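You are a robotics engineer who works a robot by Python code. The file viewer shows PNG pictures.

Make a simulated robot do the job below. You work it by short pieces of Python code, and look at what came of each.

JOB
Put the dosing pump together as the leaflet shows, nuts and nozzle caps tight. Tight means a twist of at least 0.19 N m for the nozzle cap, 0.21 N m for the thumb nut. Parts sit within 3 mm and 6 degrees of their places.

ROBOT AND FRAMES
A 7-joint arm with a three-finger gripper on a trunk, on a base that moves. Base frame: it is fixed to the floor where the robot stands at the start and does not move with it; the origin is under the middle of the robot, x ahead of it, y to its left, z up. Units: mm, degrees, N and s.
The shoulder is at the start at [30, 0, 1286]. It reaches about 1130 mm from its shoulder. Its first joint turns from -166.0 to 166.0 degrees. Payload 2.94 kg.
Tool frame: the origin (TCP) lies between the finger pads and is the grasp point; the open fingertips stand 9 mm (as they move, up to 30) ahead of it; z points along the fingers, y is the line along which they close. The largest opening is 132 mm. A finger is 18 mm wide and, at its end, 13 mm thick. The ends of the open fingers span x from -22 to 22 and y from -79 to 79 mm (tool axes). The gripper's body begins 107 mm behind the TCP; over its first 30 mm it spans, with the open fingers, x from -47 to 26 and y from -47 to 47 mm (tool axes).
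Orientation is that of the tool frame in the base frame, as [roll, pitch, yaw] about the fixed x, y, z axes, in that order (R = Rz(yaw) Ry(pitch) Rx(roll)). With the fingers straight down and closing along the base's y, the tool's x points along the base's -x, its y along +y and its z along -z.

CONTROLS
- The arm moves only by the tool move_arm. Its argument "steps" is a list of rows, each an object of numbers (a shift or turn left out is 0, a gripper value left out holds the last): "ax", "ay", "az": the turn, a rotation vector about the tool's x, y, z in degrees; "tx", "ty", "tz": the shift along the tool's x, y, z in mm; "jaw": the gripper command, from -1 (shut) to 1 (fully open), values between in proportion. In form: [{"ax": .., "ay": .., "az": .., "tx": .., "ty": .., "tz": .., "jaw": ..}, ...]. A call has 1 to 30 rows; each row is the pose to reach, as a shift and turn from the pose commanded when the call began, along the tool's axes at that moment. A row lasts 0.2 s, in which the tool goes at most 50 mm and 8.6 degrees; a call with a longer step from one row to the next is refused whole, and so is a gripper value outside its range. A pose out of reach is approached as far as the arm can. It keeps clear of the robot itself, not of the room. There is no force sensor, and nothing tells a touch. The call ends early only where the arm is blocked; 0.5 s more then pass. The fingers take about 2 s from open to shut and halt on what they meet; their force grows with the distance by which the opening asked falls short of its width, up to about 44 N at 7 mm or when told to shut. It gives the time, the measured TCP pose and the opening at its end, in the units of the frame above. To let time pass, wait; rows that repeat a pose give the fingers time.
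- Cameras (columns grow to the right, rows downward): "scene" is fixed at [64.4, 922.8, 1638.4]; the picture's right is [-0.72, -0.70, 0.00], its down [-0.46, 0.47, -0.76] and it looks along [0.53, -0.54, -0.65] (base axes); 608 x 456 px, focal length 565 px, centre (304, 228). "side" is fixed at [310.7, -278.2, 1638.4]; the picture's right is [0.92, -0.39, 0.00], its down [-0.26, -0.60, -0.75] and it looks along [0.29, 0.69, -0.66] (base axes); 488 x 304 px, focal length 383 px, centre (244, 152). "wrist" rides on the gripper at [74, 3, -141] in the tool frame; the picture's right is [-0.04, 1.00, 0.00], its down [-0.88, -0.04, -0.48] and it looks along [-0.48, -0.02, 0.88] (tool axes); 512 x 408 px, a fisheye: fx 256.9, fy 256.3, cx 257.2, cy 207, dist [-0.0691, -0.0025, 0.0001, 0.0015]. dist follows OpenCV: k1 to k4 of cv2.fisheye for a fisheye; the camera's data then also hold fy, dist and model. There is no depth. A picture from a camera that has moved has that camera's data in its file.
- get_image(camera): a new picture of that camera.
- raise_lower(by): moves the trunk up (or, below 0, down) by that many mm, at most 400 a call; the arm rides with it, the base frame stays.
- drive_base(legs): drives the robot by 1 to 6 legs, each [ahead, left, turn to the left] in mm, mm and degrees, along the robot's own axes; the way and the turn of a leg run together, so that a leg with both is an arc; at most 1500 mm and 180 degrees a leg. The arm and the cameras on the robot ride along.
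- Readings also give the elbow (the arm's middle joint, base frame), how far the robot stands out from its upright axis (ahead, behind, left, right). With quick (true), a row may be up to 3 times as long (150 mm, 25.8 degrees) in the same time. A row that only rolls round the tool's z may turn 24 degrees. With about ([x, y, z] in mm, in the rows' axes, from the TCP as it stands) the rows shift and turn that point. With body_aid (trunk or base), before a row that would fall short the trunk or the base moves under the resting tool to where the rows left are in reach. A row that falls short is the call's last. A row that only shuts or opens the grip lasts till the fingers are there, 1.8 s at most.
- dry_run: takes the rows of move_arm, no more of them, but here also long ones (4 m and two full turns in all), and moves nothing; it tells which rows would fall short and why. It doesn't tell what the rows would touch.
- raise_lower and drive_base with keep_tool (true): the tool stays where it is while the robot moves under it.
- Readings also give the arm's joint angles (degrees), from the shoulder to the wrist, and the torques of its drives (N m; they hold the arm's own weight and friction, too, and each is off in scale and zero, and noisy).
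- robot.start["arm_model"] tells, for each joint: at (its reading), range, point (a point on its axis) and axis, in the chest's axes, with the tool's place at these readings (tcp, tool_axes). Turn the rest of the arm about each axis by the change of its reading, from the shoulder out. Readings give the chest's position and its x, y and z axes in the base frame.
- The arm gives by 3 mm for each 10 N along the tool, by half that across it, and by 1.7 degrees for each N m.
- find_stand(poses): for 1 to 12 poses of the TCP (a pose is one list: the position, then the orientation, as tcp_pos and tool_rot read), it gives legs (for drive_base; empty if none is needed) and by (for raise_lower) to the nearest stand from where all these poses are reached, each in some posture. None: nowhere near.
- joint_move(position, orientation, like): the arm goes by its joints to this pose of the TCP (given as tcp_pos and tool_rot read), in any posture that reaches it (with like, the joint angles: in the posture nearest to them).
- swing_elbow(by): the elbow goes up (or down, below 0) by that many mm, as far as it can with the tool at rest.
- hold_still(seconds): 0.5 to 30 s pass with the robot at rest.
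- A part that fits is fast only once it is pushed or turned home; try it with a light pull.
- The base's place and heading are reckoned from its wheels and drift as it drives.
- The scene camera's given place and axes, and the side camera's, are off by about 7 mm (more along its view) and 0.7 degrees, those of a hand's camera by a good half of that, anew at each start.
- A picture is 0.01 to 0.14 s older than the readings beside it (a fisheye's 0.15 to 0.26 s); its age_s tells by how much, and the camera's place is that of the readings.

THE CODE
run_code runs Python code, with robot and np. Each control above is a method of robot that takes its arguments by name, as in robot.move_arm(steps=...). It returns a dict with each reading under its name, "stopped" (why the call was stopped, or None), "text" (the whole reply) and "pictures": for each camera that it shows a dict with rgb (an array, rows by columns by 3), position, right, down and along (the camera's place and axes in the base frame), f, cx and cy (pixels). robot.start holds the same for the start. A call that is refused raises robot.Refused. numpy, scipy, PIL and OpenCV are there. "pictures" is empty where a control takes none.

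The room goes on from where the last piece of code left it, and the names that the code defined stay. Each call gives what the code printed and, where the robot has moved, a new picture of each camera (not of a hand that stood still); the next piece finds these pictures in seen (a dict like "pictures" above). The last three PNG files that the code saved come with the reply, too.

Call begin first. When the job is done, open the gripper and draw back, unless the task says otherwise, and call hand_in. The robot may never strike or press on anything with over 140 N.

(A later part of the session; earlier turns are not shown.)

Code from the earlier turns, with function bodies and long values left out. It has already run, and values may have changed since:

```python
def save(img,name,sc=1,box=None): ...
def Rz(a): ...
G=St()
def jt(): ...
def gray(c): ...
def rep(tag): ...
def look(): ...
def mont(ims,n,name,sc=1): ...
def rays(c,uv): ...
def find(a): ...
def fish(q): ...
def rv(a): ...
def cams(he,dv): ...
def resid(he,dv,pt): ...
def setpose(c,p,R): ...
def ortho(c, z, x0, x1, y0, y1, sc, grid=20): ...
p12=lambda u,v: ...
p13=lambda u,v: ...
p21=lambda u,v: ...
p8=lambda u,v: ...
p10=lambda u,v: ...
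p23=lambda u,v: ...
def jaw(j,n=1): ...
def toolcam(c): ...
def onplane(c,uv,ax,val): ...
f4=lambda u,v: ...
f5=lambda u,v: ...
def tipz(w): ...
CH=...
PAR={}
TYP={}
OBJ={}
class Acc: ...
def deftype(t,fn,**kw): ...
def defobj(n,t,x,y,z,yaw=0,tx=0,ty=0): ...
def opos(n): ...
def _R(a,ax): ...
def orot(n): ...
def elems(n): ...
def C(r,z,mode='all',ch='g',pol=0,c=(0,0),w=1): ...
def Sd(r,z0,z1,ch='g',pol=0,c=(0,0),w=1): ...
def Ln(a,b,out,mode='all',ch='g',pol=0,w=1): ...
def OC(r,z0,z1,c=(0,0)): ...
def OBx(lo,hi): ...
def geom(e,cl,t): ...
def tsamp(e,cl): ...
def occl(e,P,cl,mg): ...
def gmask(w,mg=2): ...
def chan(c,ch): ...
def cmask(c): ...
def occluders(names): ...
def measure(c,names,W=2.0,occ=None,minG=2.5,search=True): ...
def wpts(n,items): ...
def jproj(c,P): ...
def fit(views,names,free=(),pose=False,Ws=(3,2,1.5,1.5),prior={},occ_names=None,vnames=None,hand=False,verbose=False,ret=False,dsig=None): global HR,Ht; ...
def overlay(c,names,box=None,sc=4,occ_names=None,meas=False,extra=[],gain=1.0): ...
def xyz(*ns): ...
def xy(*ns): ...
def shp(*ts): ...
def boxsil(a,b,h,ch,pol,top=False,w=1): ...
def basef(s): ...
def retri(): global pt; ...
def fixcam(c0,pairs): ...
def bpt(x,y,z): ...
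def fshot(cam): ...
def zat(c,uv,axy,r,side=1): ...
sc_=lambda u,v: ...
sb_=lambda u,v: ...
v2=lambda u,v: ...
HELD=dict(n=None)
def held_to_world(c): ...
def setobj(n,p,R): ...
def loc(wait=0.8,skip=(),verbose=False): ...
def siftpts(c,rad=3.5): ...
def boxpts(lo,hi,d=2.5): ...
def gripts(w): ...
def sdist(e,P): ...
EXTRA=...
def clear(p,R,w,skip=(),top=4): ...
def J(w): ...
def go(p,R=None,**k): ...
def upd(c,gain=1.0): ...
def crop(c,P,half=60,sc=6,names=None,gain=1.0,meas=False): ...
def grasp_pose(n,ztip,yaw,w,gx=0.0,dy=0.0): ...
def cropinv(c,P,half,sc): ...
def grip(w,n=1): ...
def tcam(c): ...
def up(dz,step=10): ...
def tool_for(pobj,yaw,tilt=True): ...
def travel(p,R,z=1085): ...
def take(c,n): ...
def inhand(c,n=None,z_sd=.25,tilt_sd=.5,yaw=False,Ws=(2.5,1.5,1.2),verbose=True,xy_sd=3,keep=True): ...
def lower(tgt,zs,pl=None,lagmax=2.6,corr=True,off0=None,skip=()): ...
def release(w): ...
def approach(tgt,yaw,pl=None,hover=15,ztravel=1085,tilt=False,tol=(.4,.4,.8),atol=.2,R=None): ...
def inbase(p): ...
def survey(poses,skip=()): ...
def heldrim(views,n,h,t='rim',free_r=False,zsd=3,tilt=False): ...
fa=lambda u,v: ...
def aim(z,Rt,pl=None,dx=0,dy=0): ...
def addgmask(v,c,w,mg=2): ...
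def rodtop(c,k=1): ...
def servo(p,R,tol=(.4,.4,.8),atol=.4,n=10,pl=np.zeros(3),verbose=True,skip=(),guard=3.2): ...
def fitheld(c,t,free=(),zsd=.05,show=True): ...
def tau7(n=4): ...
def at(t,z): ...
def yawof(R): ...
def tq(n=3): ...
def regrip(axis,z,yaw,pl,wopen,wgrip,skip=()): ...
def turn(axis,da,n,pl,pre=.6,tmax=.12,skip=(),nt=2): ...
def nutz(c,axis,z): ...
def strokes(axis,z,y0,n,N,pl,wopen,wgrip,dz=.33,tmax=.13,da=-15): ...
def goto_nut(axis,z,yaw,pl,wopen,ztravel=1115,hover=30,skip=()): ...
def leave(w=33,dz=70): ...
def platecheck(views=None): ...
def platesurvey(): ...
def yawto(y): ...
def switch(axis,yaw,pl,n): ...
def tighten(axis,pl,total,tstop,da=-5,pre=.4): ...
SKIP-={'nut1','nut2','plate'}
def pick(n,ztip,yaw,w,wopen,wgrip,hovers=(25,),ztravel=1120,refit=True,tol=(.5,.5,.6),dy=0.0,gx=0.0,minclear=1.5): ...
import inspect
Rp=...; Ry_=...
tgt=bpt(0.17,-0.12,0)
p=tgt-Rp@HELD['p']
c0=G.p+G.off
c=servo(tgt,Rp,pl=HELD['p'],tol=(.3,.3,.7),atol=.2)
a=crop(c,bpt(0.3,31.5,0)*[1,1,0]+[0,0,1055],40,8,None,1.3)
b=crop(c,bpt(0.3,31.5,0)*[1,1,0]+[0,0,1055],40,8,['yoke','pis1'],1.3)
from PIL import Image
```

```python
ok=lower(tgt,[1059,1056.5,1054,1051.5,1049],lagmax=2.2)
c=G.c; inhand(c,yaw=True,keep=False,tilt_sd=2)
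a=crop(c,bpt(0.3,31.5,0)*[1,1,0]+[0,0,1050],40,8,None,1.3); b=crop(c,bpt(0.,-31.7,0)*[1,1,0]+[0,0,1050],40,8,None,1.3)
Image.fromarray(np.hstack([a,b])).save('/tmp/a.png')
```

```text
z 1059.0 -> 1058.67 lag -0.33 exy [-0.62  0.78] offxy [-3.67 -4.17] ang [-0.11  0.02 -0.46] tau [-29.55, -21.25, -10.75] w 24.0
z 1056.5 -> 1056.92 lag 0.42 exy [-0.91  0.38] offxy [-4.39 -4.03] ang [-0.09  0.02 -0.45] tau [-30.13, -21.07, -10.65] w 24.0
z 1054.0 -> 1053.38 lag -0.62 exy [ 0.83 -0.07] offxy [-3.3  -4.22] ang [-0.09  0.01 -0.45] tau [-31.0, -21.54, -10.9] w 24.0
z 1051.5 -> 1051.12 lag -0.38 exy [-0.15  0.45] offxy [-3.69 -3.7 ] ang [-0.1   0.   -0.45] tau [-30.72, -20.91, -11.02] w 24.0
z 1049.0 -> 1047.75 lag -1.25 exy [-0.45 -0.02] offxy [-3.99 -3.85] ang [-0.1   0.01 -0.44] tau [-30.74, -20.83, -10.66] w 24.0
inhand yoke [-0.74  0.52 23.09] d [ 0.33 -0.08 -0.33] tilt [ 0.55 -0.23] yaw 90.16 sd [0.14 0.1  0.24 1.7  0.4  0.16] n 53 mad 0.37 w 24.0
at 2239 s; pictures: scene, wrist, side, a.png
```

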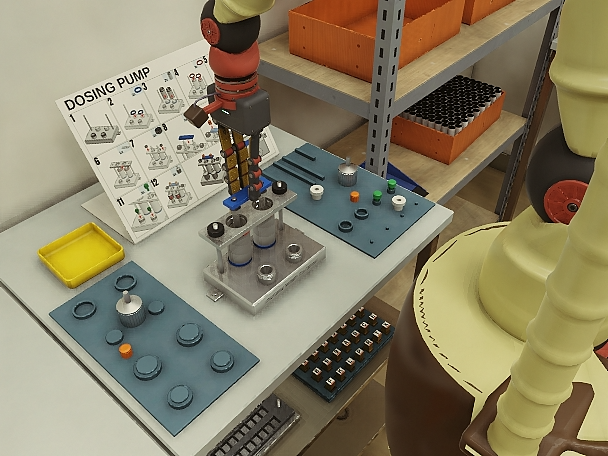

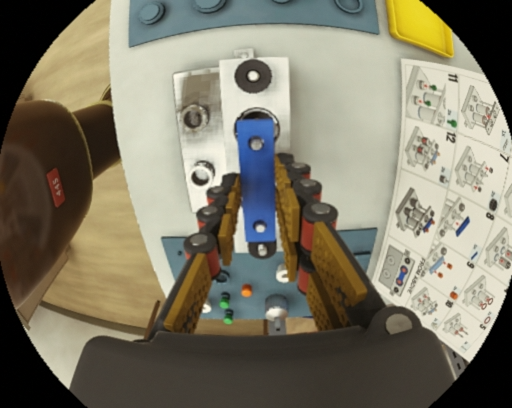

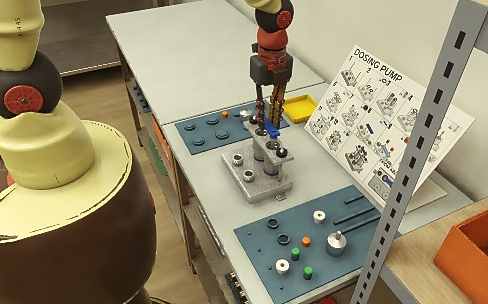

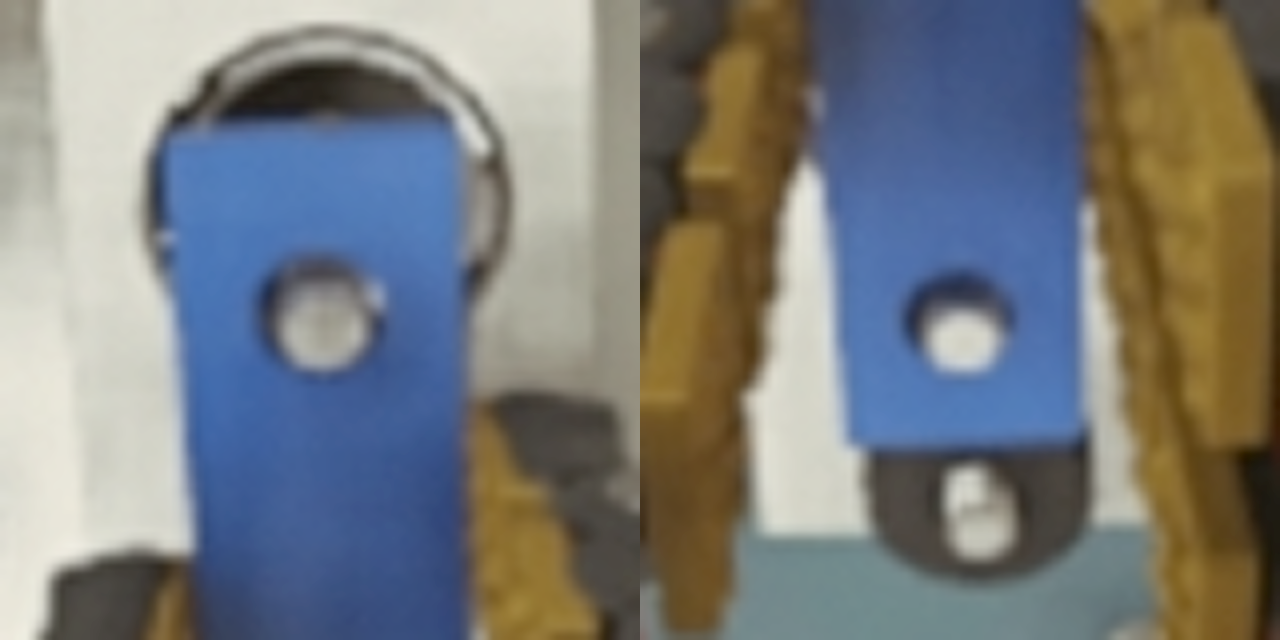

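```python
ok=lower(tgt,[1046,1043,1040.5,1038.5,1037,1035.8],lagmax=1.6,off0=G.off0)
c=G.c; inhand(c,yaw=True,keep=False,tilt_sd=2,z_sd=1)
a=crop(c,bpt(0.3,31.5,0)*[1,1,0]+[0,0,1045],40,8,None,1.3); b=crop(c,bpt(0.,-31.7,0)*[1,1,0]+[0,0,1045],40,8,None,1.3)
Image.fromarray(np.hstack([a,b])).save('/tmp/a.png')
```

```text
z 1046.0 -> 1045.23 lag -0.77 exy [-0.25  0.1 ] offxy [-4.12 -3.73] ang [-0.09 -0.01 -0.45] tau [-30.87, -20.95, -10.75] w 24.0
z 1043.0 -> 1042.30 lag -0.70 exy [-0.74 -0.53] offxy [-4.78 -4.36] ang [-0.1   0.01 -0.45] tau [-30.51, -21.19, -10.59] w 24.0
z 1040.5 -> 1039.34 lag -1.16 exy [0.31 0.29] offxy [-4.25 -3.9 ] ang [-0.1  -0.   -0.45] tau [-31.03, -21.16, -10.49] w 24.0
z 1038.5 -> 1038.64 lag 0.14 exy [ 0.12 -0.01] offxy [-4.24 -4.  ] ang [-0.11 -0.05 -0.46] tau [-28.89, -19.53, -9.81] w 24.0
z 1037.0 -> 1038.69 lag 1.69 exy [0.84 0.17] offxy [-3.49 -3.81] ang [-0.13  0.04 -0.45] tau [-26.81, -18.36, -9.21] w 24.0
contact
inhand yoke [-1.6   0.79 23.89] d [-0.52  0.18  0.47] tilt [ 0.67 -0.77] yaw 90.09 sd [0.2  0.09 0.62 1.77 0.61 0.16] n 61 mad 0.43 w 24.0
at 2245 s; pictures: scene, wrist, side, a.png
```

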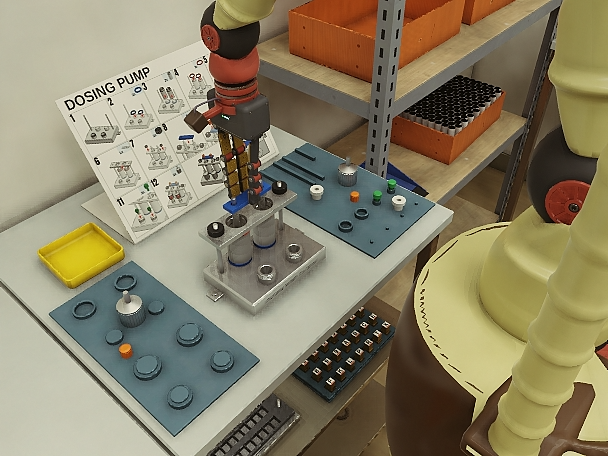

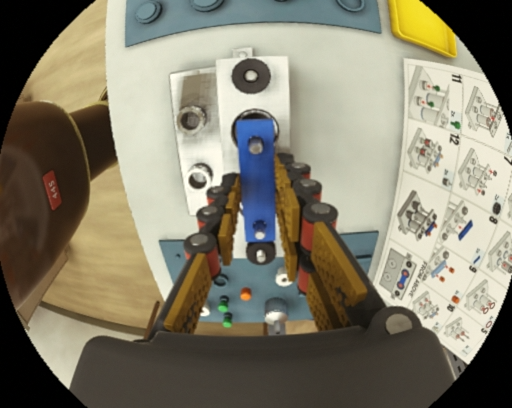

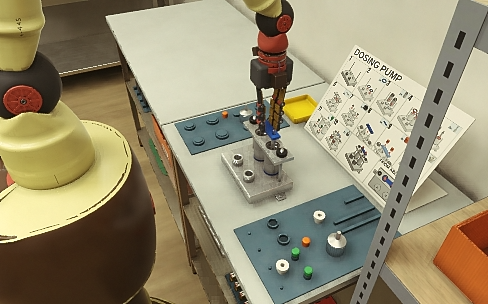

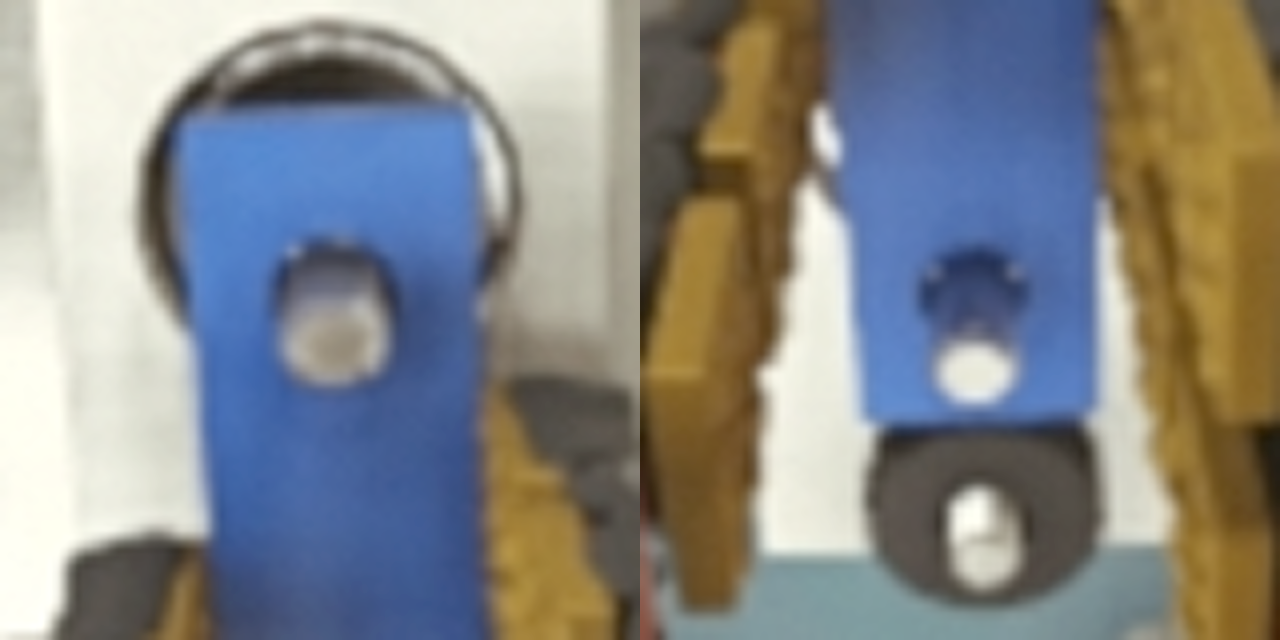

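```python
up(1.5,3); c=loc(); release(34); up(15,5); up(45,20)
print(opos('yoke'), inbase(opos('yoke')))
ctr=bpt(0,0,0)
V=survey([([ctr[0]+10,ctr[1],1110],-90),([ctr[0]+10,ctr[1],1110],-45),([ctr[0]+15,ctr[1],1105],0),([ctr[0]+10,ctr[1],1110],45),([ctr[0]+5,ctr[1]+10,1110],90)])
for i,v in enumerate(V): print(v['sd'][:3])
ims=[crop(v,np.array([ctr[0],ctr[1],1042]),70,3,None,1.2) for v in V]
mont(ims,3,'/tmp/a.png')
fit(V,['yoke'],xyz('yoke')+['yoke:yaw','yoke:tx','yoke:ty'],occ_names=list(OBJ),verbose=1)
print(inbase(opos('yoke')),opos('yoke'))
```

```text
[ 674.51  436.15 1038.81] [  1.26   0.45 127.8 ]
[0.08 0.09 0.09]
[0.09 0.08 0.09]
[0.08 0.07 0.07]
[0.09 0.09 0.09]
[0.09 0.1  0.1 ]
yoke    x=673.95(0.09) y=436.15(0.15) z=1037.83(0.24) yaw=2.60(0.12) tx=-0.14(0.55) ty=-2.08(1.41) n 174 mad 0.30 
[  0.71   0.48 126.82] [ 673.95  436.15 1037.83]
at 2263 s; pictures: scene, wrist, side, a.png
```

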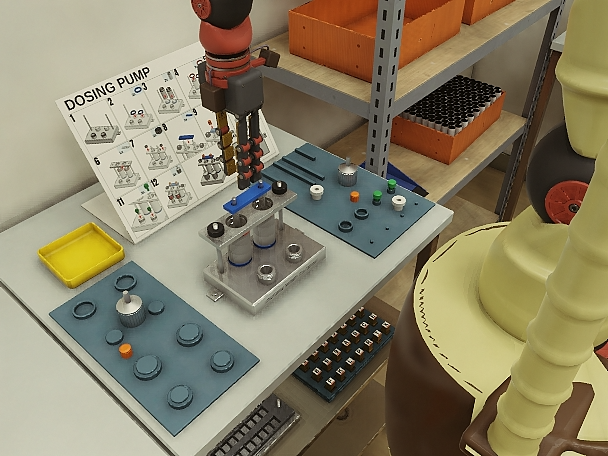

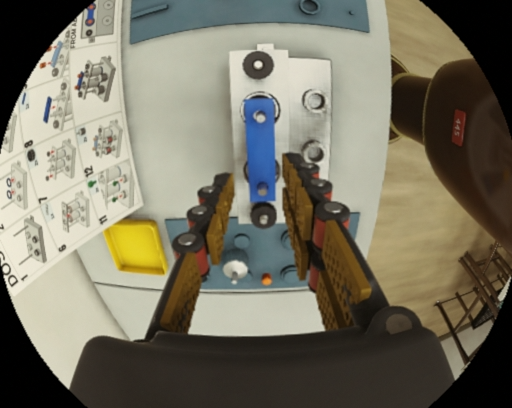

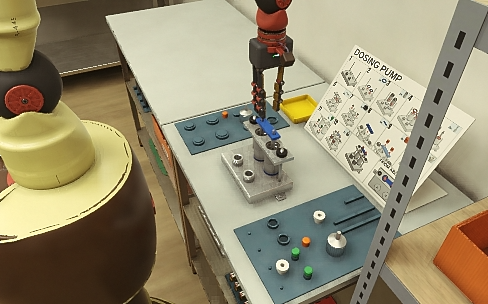

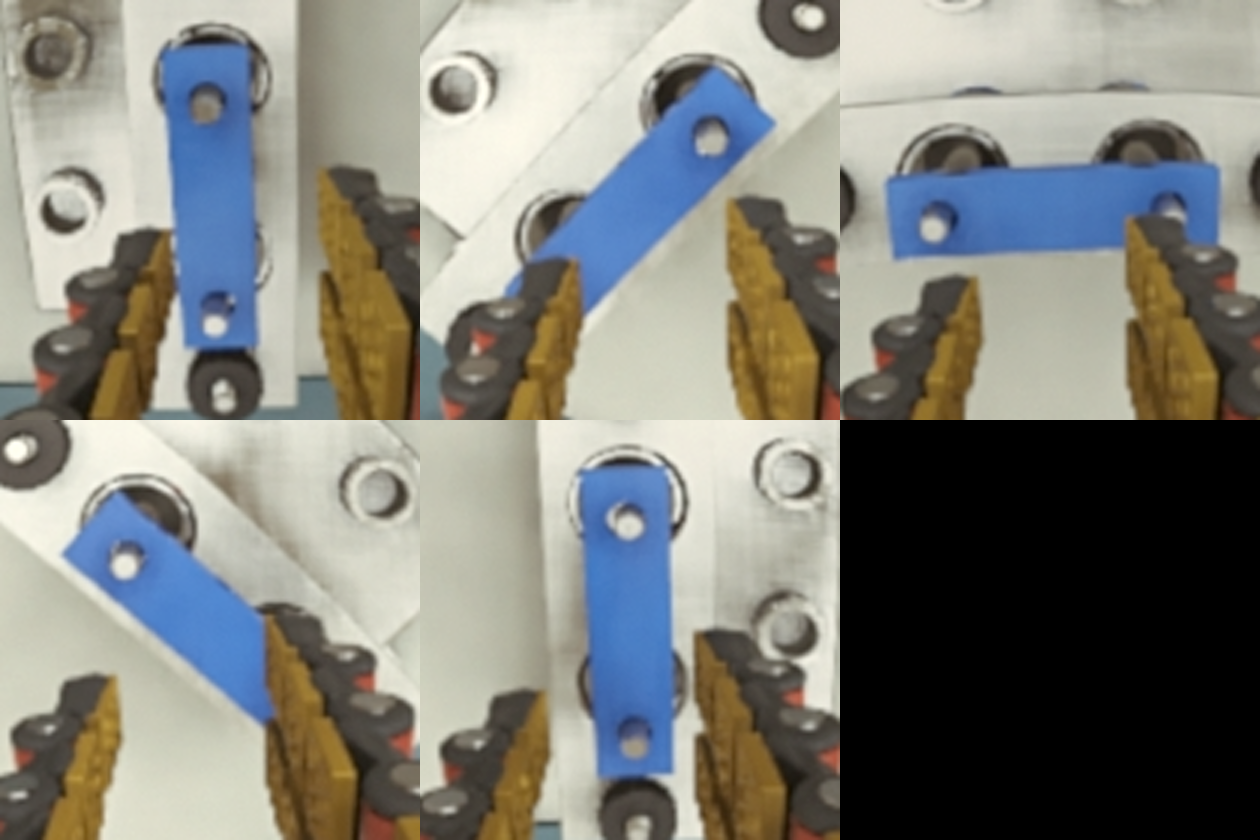

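```python
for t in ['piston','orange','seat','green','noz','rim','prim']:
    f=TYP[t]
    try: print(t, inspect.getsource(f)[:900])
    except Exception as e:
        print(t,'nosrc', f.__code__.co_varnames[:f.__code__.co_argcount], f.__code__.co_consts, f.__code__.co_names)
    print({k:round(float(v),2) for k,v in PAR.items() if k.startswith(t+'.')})
print(list(CH))
print(EXTRA)
```

```text
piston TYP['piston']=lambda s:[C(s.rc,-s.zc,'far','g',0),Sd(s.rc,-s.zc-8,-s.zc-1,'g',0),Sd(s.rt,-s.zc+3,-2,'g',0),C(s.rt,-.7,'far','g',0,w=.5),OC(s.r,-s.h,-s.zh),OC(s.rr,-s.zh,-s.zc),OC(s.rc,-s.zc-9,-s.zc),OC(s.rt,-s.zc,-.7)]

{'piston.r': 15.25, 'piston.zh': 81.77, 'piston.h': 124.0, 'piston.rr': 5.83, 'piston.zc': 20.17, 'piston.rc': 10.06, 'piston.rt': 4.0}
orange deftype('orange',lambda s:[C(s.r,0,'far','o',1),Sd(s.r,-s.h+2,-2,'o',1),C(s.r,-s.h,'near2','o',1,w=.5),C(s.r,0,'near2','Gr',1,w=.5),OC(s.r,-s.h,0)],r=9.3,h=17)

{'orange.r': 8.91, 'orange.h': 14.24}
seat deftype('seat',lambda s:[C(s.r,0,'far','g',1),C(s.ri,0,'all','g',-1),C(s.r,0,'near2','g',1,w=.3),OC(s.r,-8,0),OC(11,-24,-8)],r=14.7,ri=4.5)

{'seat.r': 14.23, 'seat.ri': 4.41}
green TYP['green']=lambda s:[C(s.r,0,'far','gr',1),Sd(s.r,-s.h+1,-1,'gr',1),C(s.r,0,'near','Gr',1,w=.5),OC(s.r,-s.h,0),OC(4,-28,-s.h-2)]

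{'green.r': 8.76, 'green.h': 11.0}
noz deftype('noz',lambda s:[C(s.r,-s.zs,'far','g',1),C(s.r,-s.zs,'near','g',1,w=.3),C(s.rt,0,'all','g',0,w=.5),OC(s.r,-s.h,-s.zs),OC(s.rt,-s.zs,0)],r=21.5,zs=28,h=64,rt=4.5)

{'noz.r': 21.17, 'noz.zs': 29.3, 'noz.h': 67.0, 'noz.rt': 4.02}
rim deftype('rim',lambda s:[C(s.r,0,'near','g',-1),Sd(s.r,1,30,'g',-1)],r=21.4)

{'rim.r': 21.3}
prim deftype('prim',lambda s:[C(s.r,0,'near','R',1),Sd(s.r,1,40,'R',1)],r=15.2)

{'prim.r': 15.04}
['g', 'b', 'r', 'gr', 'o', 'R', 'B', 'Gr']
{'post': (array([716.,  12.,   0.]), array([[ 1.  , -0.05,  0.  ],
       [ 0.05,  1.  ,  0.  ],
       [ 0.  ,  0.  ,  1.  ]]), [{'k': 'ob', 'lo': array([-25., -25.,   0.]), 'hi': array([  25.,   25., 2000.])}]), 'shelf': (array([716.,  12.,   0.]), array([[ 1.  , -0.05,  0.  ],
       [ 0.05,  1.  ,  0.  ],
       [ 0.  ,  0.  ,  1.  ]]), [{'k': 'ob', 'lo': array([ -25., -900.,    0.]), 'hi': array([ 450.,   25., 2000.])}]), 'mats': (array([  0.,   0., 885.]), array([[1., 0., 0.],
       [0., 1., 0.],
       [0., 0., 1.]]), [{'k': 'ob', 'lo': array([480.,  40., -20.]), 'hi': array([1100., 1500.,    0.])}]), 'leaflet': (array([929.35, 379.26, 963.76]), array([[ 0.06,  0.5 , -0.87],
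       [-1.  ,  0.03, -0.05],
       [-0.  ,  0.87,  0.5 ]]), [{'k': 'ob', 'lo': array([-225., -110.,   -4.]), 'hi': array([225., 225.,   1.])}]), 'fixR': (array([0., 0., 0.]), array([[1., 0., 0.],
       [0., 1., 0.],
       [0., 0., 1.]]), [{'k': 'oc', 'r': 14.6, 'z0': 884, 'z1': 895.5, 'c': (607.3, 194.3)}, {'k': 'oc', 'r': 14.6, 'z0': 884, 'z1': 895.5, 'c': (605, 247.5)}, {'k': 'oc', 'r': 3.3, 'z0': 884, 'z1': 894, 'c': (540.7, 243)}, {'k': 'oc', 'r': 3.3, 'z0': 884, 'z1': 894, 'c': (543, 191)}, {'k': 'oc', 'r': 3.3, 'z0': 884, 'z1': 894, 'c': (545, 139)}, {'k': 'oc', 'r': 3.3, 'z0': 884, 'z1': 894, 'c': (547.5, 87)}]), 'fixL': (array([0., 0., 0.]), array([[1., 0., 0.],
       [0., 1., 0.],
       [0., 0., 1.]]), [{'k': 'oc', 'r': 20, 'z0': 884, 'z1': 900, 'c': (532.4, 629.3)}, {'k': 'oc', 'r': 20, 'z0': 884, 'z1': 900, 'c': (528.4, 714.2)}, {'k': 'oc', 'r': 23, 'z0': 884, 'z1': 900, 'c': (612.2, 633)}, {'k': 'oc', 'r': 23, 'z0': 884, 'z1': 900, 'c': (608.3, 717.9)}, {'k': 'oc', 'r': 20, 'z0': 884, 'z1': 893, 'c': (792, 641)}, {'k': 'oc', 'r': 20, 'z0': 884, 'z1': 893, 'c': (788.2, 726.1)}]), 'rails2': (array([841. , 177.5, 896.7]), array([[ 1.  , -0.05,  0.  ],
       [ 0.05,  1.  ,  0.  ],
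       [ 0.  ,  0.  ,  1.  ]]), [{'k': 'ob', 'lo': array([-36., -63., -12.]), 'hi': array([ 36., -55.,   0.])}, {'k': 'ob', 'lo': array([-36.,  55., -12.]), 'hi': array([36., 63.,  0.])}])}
at 2263 s; pictures: none, as the robot has not moved
```

```python
deftype('tip',lambda s:[C(s.r,-.5,'far','R',1),Sd(s.r,-6,-1,'R',1),OC(s.r,-13,0)],r=4.0)
for n,pn in [('tip1','pis1'),('tip2','pis2')]:
    p=opos(pn); defobj(n,'tip',p[0],p[1],p[2]); print(n,inbase(p),p)
fit(V,['tip1','tip2'],xyz('tip1')+xyz('tip2')+['tip.r'],occ_names=['tip1','tip2'],verbose=2,Ws=(2,1.5,1.2))
for n in ['tip1','tip2']: print(n,inbase(opos(n)),opos(n))
ims=[crop(v,opos(n),16,10,[n],1.0) for n in ['tip1','tip2'] for v in V]
mont(ims,5,'/tmp/a.png')
```

```text
tip1 [  0.33  31.49 140.28] [ 672.15  467.11 1051.29]
tip2 [  0.02 -31.73 140.52] [ 674.74  403.95 1051.53]
tip1    x=672.55(0.13) y=467.23(0.16) z=1051.93(0.56) n 35 mad 0.23 [0:23 -0.09 0.17] [1:12 -0.37 0.37]
tip2    x=674.90(0.12) y=403.92(0.12) z=1052.37(0.54) n 45 mad 0.19 [0:32 +0.01 0.17] [1:13 +0.28 0.28]
tip.r=3.47(0.10)
tip1 [  0.73  31.59 140.92] [ 672.55  467.23 1051.93]
tip2 [  0.18 -31.76 141.36] [ 674.9   403.92 1052.37]
at 2263 s; pictures: a.png
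```

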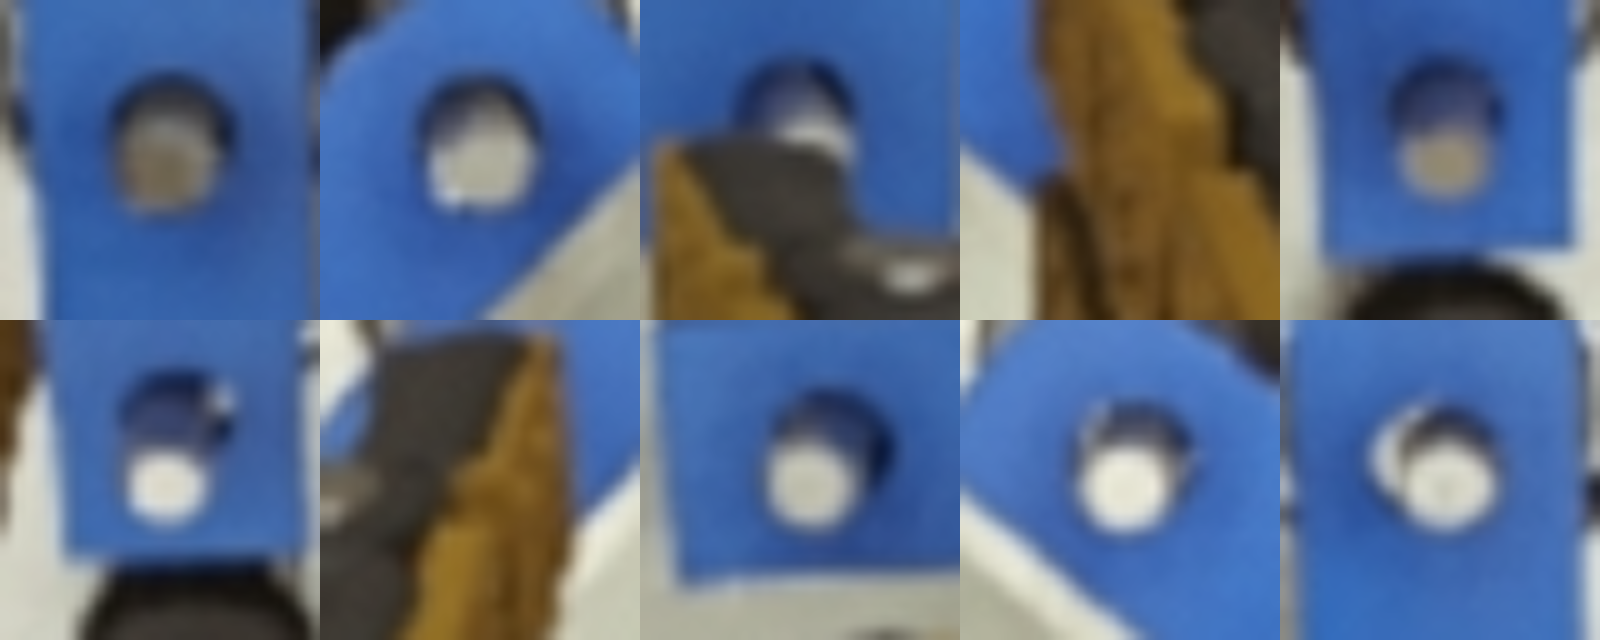

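```python
SKIP|={'tip1','tip2'}
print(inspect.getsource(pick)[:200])
for n in ['orR','orL']:
  for yaw in [0,-90,90]:
    p,R=grasp_pose(n,890.5,yaw,17.8); print(n,yaw,p,clear(p,R,30,skip=[n]))
up(25,20); yawto(0)
p,R=grasp_pose('orR',890.5,0,17.8)
jaw(J(30)); travel(p+[0,0,45],R,1135); c=loc(); upd(c)
fit([c],['orR'],xy('orR'),occ_names=list(OBJ),verbose=1)
a=crop(c,opos('orR'),40,8,None,1.2); b=crop(c,opos('orR'),40,8,['orR'],1.2)
Image.fromarray(np.hstack([a,b])).save('/tmp/a.png')
```

```text
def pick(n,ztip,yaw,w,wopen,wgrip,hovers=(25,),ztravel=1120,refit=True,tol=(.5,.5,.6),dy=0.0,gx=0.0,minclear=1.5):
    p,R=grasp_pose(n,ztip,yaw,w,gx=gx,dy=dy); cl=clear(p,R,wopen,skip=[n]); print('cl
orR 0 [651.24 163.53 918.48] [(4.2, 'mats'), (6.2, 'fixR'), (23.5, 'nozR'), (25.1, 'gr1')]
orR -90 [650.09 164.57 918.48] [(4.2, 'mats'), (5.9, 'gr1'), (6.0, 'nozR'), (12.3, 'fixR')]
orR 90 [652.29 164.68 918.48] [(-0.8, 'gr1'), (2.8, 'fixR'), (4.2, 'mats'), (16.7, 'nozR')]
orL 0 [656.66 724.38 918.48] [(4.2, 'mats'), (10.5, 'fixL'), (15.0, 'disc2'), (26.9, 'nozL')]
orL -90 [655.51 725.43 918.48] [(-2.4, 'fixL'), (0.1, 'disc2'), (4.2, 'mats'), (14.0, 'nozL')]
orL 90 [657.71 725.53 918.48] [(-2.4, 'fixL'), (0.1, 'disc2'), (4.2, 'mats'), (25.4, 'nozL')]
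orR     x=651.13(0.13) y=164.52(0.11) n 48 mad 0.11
at 2274 s; pictures: scene, wrist, side, a.png
```

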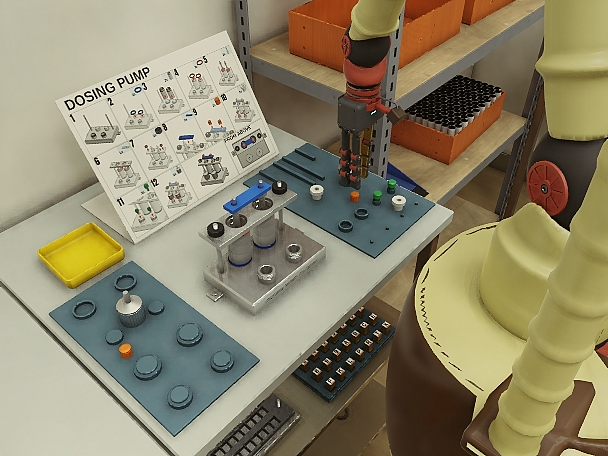

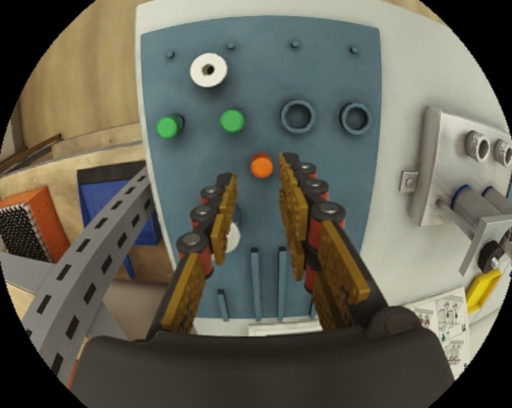

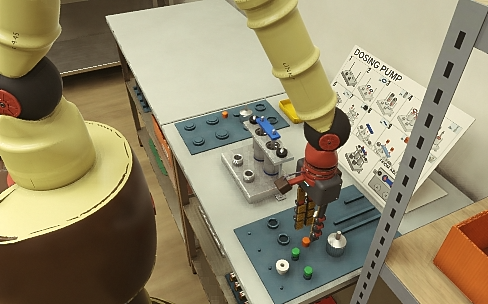

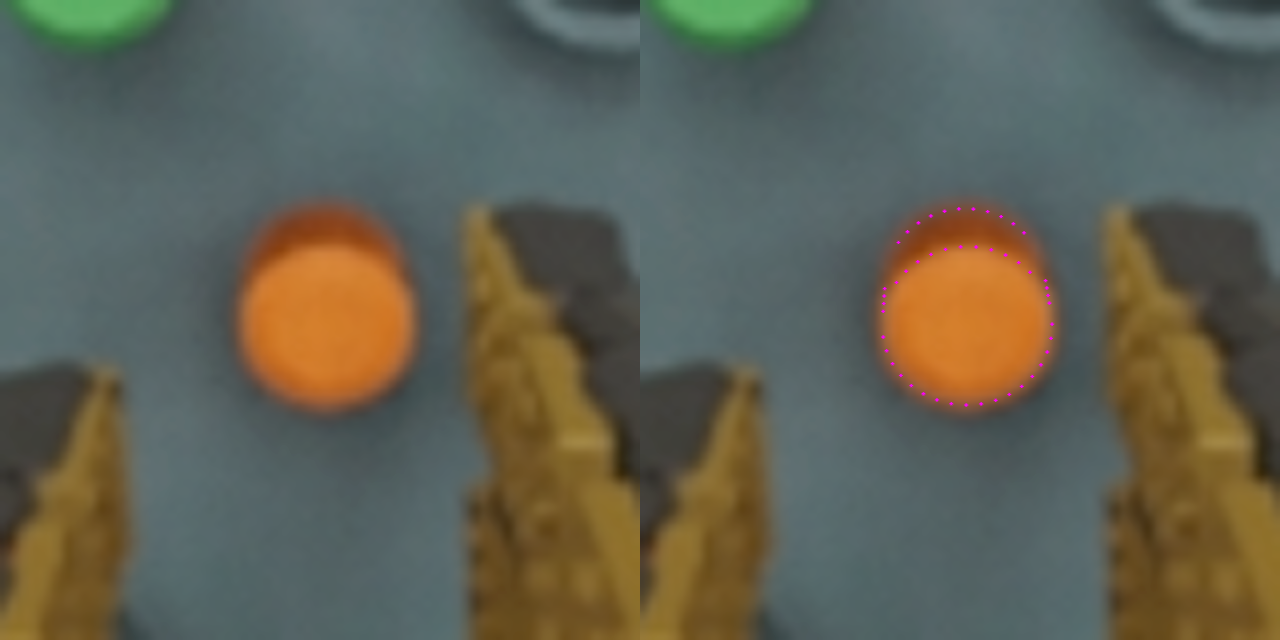

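```python
p,R=grasp_pose('orR',889.7,0,17.8)
go(p+[0,0,16],R,step=6); c=servo(p+[0,0,16],R,tol=(.6,.6,1.2))
go(p,R,step=4); c=servo(p,R,tol=(.5,.5,.6),guard=2.6)
grip(11.5); c=loc(skip=['orR']); take(c,'orR'); print('expected',HELD['p'],'w',c['w'])
inhand(c,keep=False)
SKIP.add('orR')
up(20,5); c=loc(); inhand(c,tilt_sd=1)
a=crop(c,opos('orR'),40,8,None,1.2); b=crop(c,opos('orR'),40,8,['orR'],1.2)
Image.fromarray(np.hstack([a,b])).save('/tmp/a.png')
```

```text
servo 2 ok e [ 0.07  0.13 -0.65] a [0.07 0.08 0.24] off [-3.92 -5.57  1.14] sd [0.05 0.05 0.08]
servo 6 ok e [ 0.45 -0.01 -0.4 ] a [-0.06 -0.06 -0.25] off [-3.7  -5.8   2.15] sd [0.04 0.05 0.07]
expected [ 0.41  0.86 15.62] w 16.6
inhand orR [ 0.27  1.25 15.61] d [-0.14  0.39 -0.01] tilt [-0.38  0.32] yaw -2.45 sd [0.17 0.2  0.25 0.49 0.48] n 34 mad 0.21 w 16.6
inhand orR [ 0.35  1.22 15.62] d [-0.06  0.36 -0.  ] tilt [-0.38  0.6 ] yaw -2.45 sd [0.18 0.2  0.25 0.94 0.88] n 34 mad 0.19 w 16.6
at 2291 s; pictures: scene, wrist, side, a.png
```

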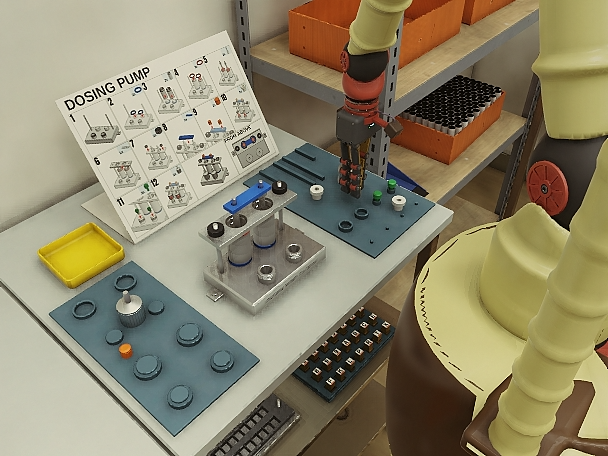

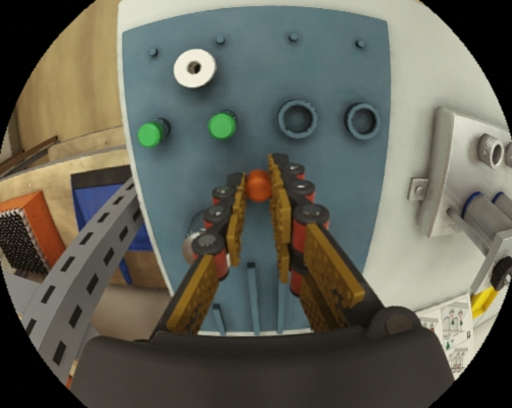

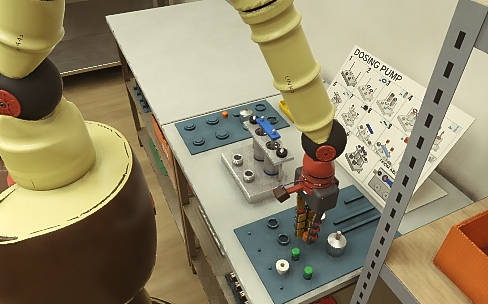

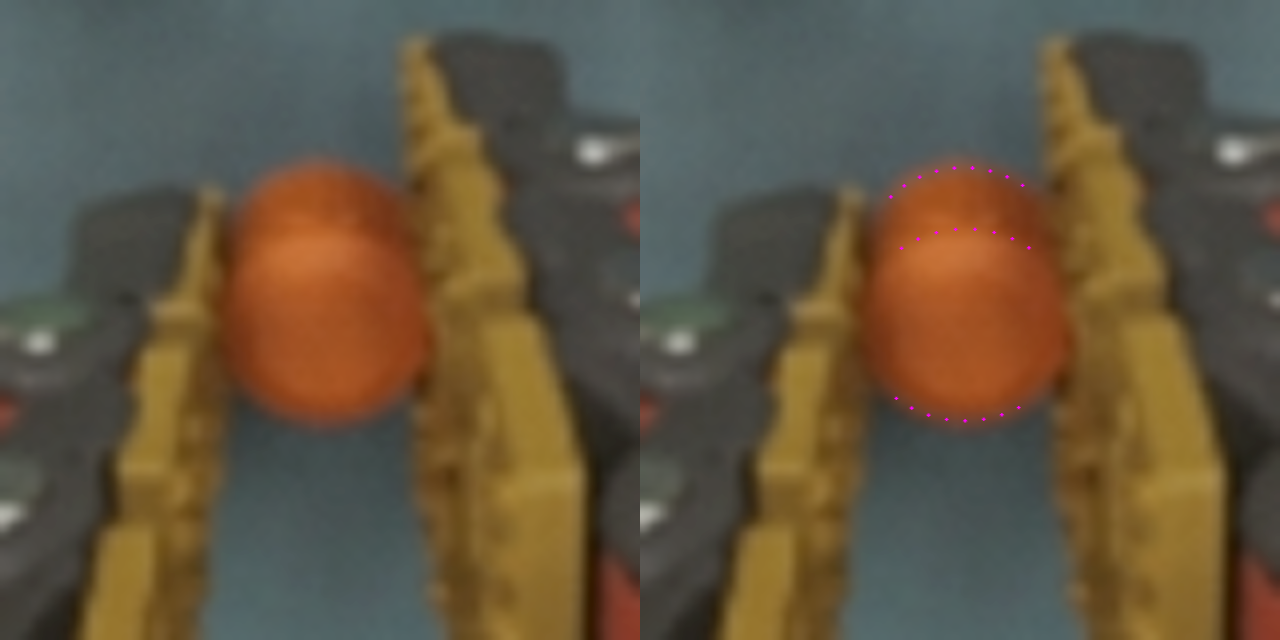

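```python
c0=G.p+G.off; go([c0[0],c0[1],1125],step=30)
tgt=np.array([674.85,403.93,1069.5])
c=approach(tgt,0,hover=15,ztravel=1125,tol=(.3,.3,.8))
inhand(c,keep=False,tilt_sd=1)
a=crop(c,opos('orR'),40,8,None,1.2); b=crop(c,opos('orR'),40,8,['orR','tip2'],1.2)
Image.fromarray(np.hstack([a,b])).save('/tmp/a.png')
```

```text
clear [(6.6, 'tip2'), (7.4, 'pis2'), (18.4, 'yoke'), (38.7, 'pis1')]
servo 2 ok e [-0.49 -0.59 -1.13] a [ 0.04 -0.11  0.19] off [-3.18 -3.91  2.  ] sd [0.08 0.07 0.07]
servo 3 ok e [ 0.15 -0.01  0.1 ] a [-0.07  0.04  0.19] off [-3.14 -4.42  1.31] sd [0.07 0.07 0.07]
inhand orR [ 0.79  1.36 15.63] d [0.44 0.15 0.01] tilt [-0.4   0.26] yaw -2.45 sd [0.2  0.25 0.25 0.97 0.92] n 24 mad 0.17 w 16.3
at 2306 s; pictures: scene, wrist, side, a.png
```

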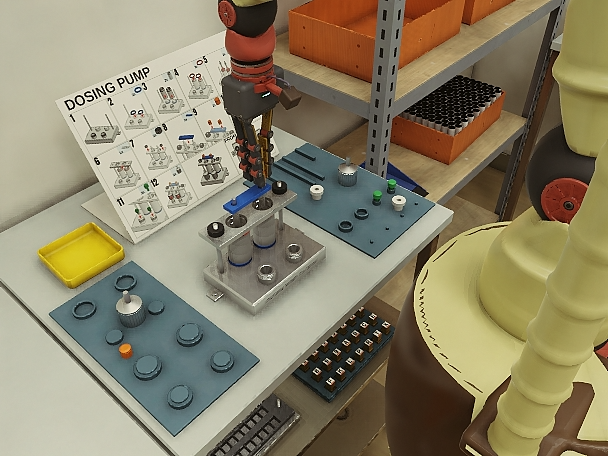

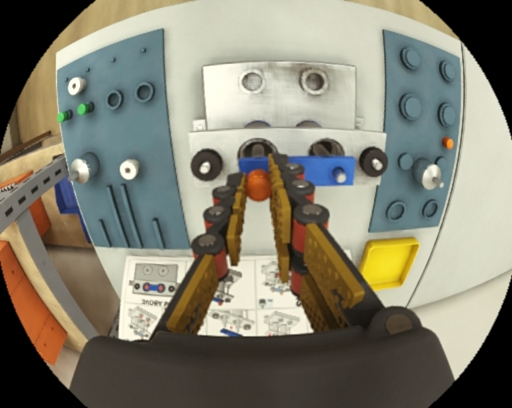

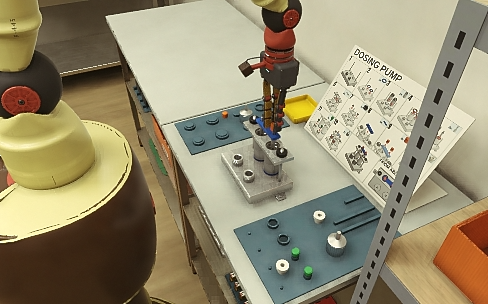

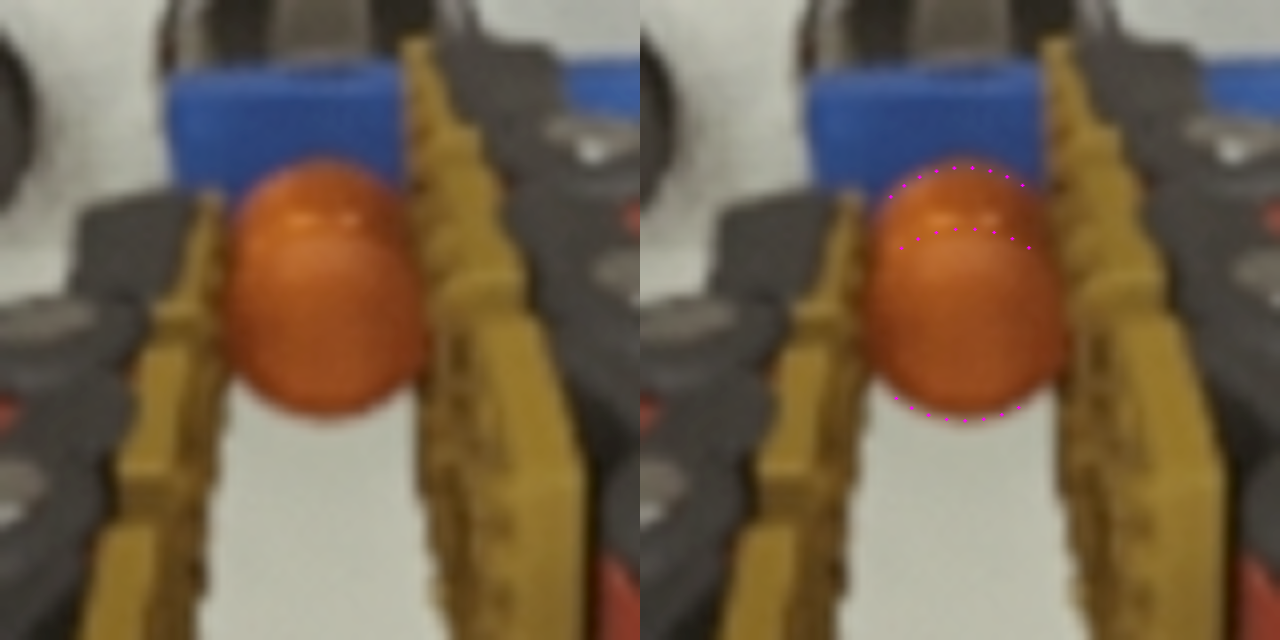

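```python
ok=lower(tgt,[1067,1065,1063,1061,1059,1057,1055,1053.5,1052,1050.5],lagmax=2.6)
c=G.c; inhand(c,keep=False,tilt_sd=2,z_sd=1)
a=crop(c,opos('orR'),40,8,None,1.2); b=crop(c,opos('orR'),40,8,['orR','tip2'],1.2)
Image.fromarray(np.hstack([a,b])).save('/tmp/a.png')
```

```text
z 1067.0 -> 1067.27 lag 0.27 exy [0.13 0.03] offxy [-3.16 -4.38] ang [-0.05  0.09  0.18] tau [-29.67, -20.83, -10.55] w 16.3
z 1065.0 -> 1065.72 lag 0.72 exy [-0.14 -0.24] offxy [-3.43 -4.65] ang [-0.07  0.09  0.18] tau [-29.79, -21.21, -11.07] w 16.3
z 1063.0 -> 1063.41 lag 0.41 exy [-0.07 -0.47] offxy [-3.35 -5.05] ang [-0.06  0.11  0.18] tau [-30.35, -20.55, -10.44] w 16.3
z 1061.0 -> 1061.86 lag 0.86 exy [-0.38 -0.8 ] offxy [-3.66 -5.71] ang [-0.06  0.11  0.18] tau [-29.88, -20.95, -10.85] w 16.3
z 1059.0 -> 1060.29 lag 1.29 exy [-0.21  0.57] offxy [-3.76 -4.9 ] ang [-0.07  0.09  0.17] tau [-30.14, -20.64, -10.98] w 16.3
z 1057.0 -> 1057.62 lag 0.62 exy [0.96 0.18] offxy [-2.74 -4.89] ang [-0.06  0.1   0.17] tau [-30.19, -21.26, -10.62] w 16.3
z 1055.0 -> 1055.32 lag 0.32 exy [-0.26  0.25] offxy [-3.29 -4.69] ang [-0.07  0.09  0.18] tau [-29.49, -21.18, -10.4] w 16.3
z 1053.5 -> 1055.21 lag 1.71 exy [ 0.38 -0.79] offxy [-2.83 -5.55] ang [-0.05  0.11  0.17] tau [-29.59, -20.22, -10.34] w 16.3
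z 1052.0 -> 1055.25 lag 3.25 exy [ 1.19 -0.52] offxy [-1.72 -5.83] ang [-0.07  0.2   0.16] tau [-26.94, -18.45, -9.94] w 16.3
contact
inhand orR [ 0.7   1.35 15.81] d [0.35 0.13 0.19] tilt [-0.39 -0.03] yaw -2.45 sd [0.51 0.27 0.9  1.74 1.56] n 24 mad 0.14 w 16.3
at 2318 s; pictures: scene, wrist, side, a.png
```

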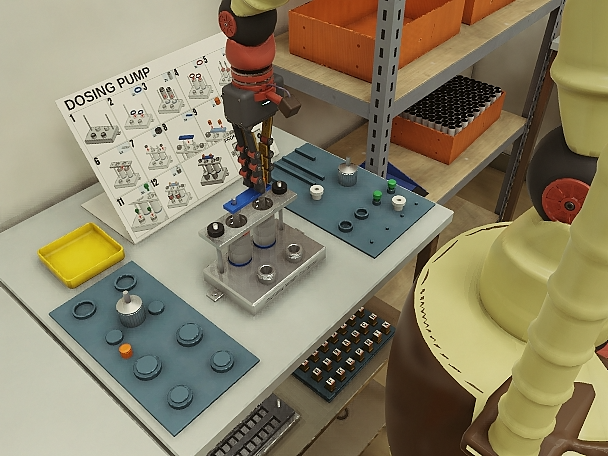

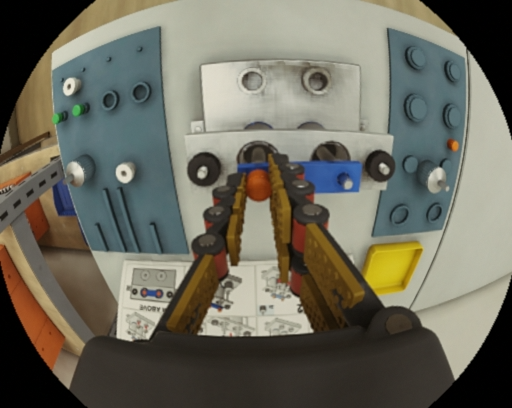

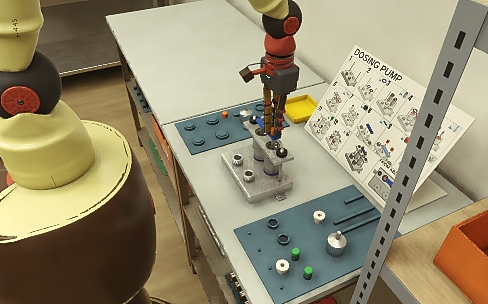

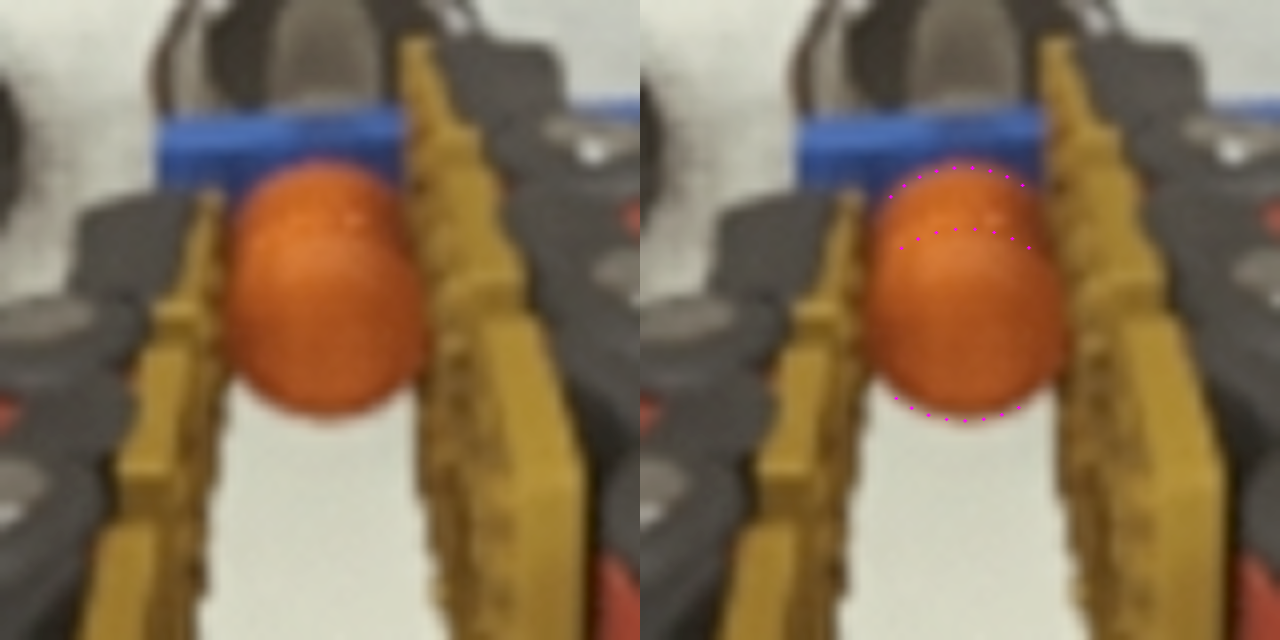

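```python
grip(8)
ok=lower(tgt,[1050.5,1049,1047.5,1046],lagmax=7.5,off0=G.off0)
c=G.c; inhand(c,keep=False,tilt_sd=2,z_sd=1)
a=crop(c,opos('orR'),40,8,None,1.2); b=crop(c,opos('orR'),40,8,['orR','tip2'],1.2)
Image.fromarray(np.hstack([a,b])).save('/tmp/a.png')
```

```text
z 1050.5 -> 1055.15 lag 4.65 exy [0.87 0.21] offxy [-1.27 -5.44] ang [-0.16 -0.   -0.11] tau [-24.44, -16.25, -7.72] w 16.3
z 1049.0 -> 1055.12 lag 6.12 exy [0.6  0.14] offxy [-0.97 -5.38] ang [-0.13 -0.12 -0.11] tau [-21.97, -14.0, -6.43] w 16.3
z 1047.5 -> 1055.10 lag 7.60 exy [0.56 0.22] offxy [-0.6  -5.29] ang [-0.14 -0.16 -0.1 ] tau [-20.24, -12.64, -6.11] w 16.3
contact
inhand orR [ 0.73  1.33 15.83] d [0.38 0.11 0.21] tilt [-0.4  -0.08] yaw -2.45 sd [0.51 0.26 0.9  1.73 1.53] n 24 mad 0.10 w 16.3
at 2323 s; pictures: scene, wrist, side, a.png
```

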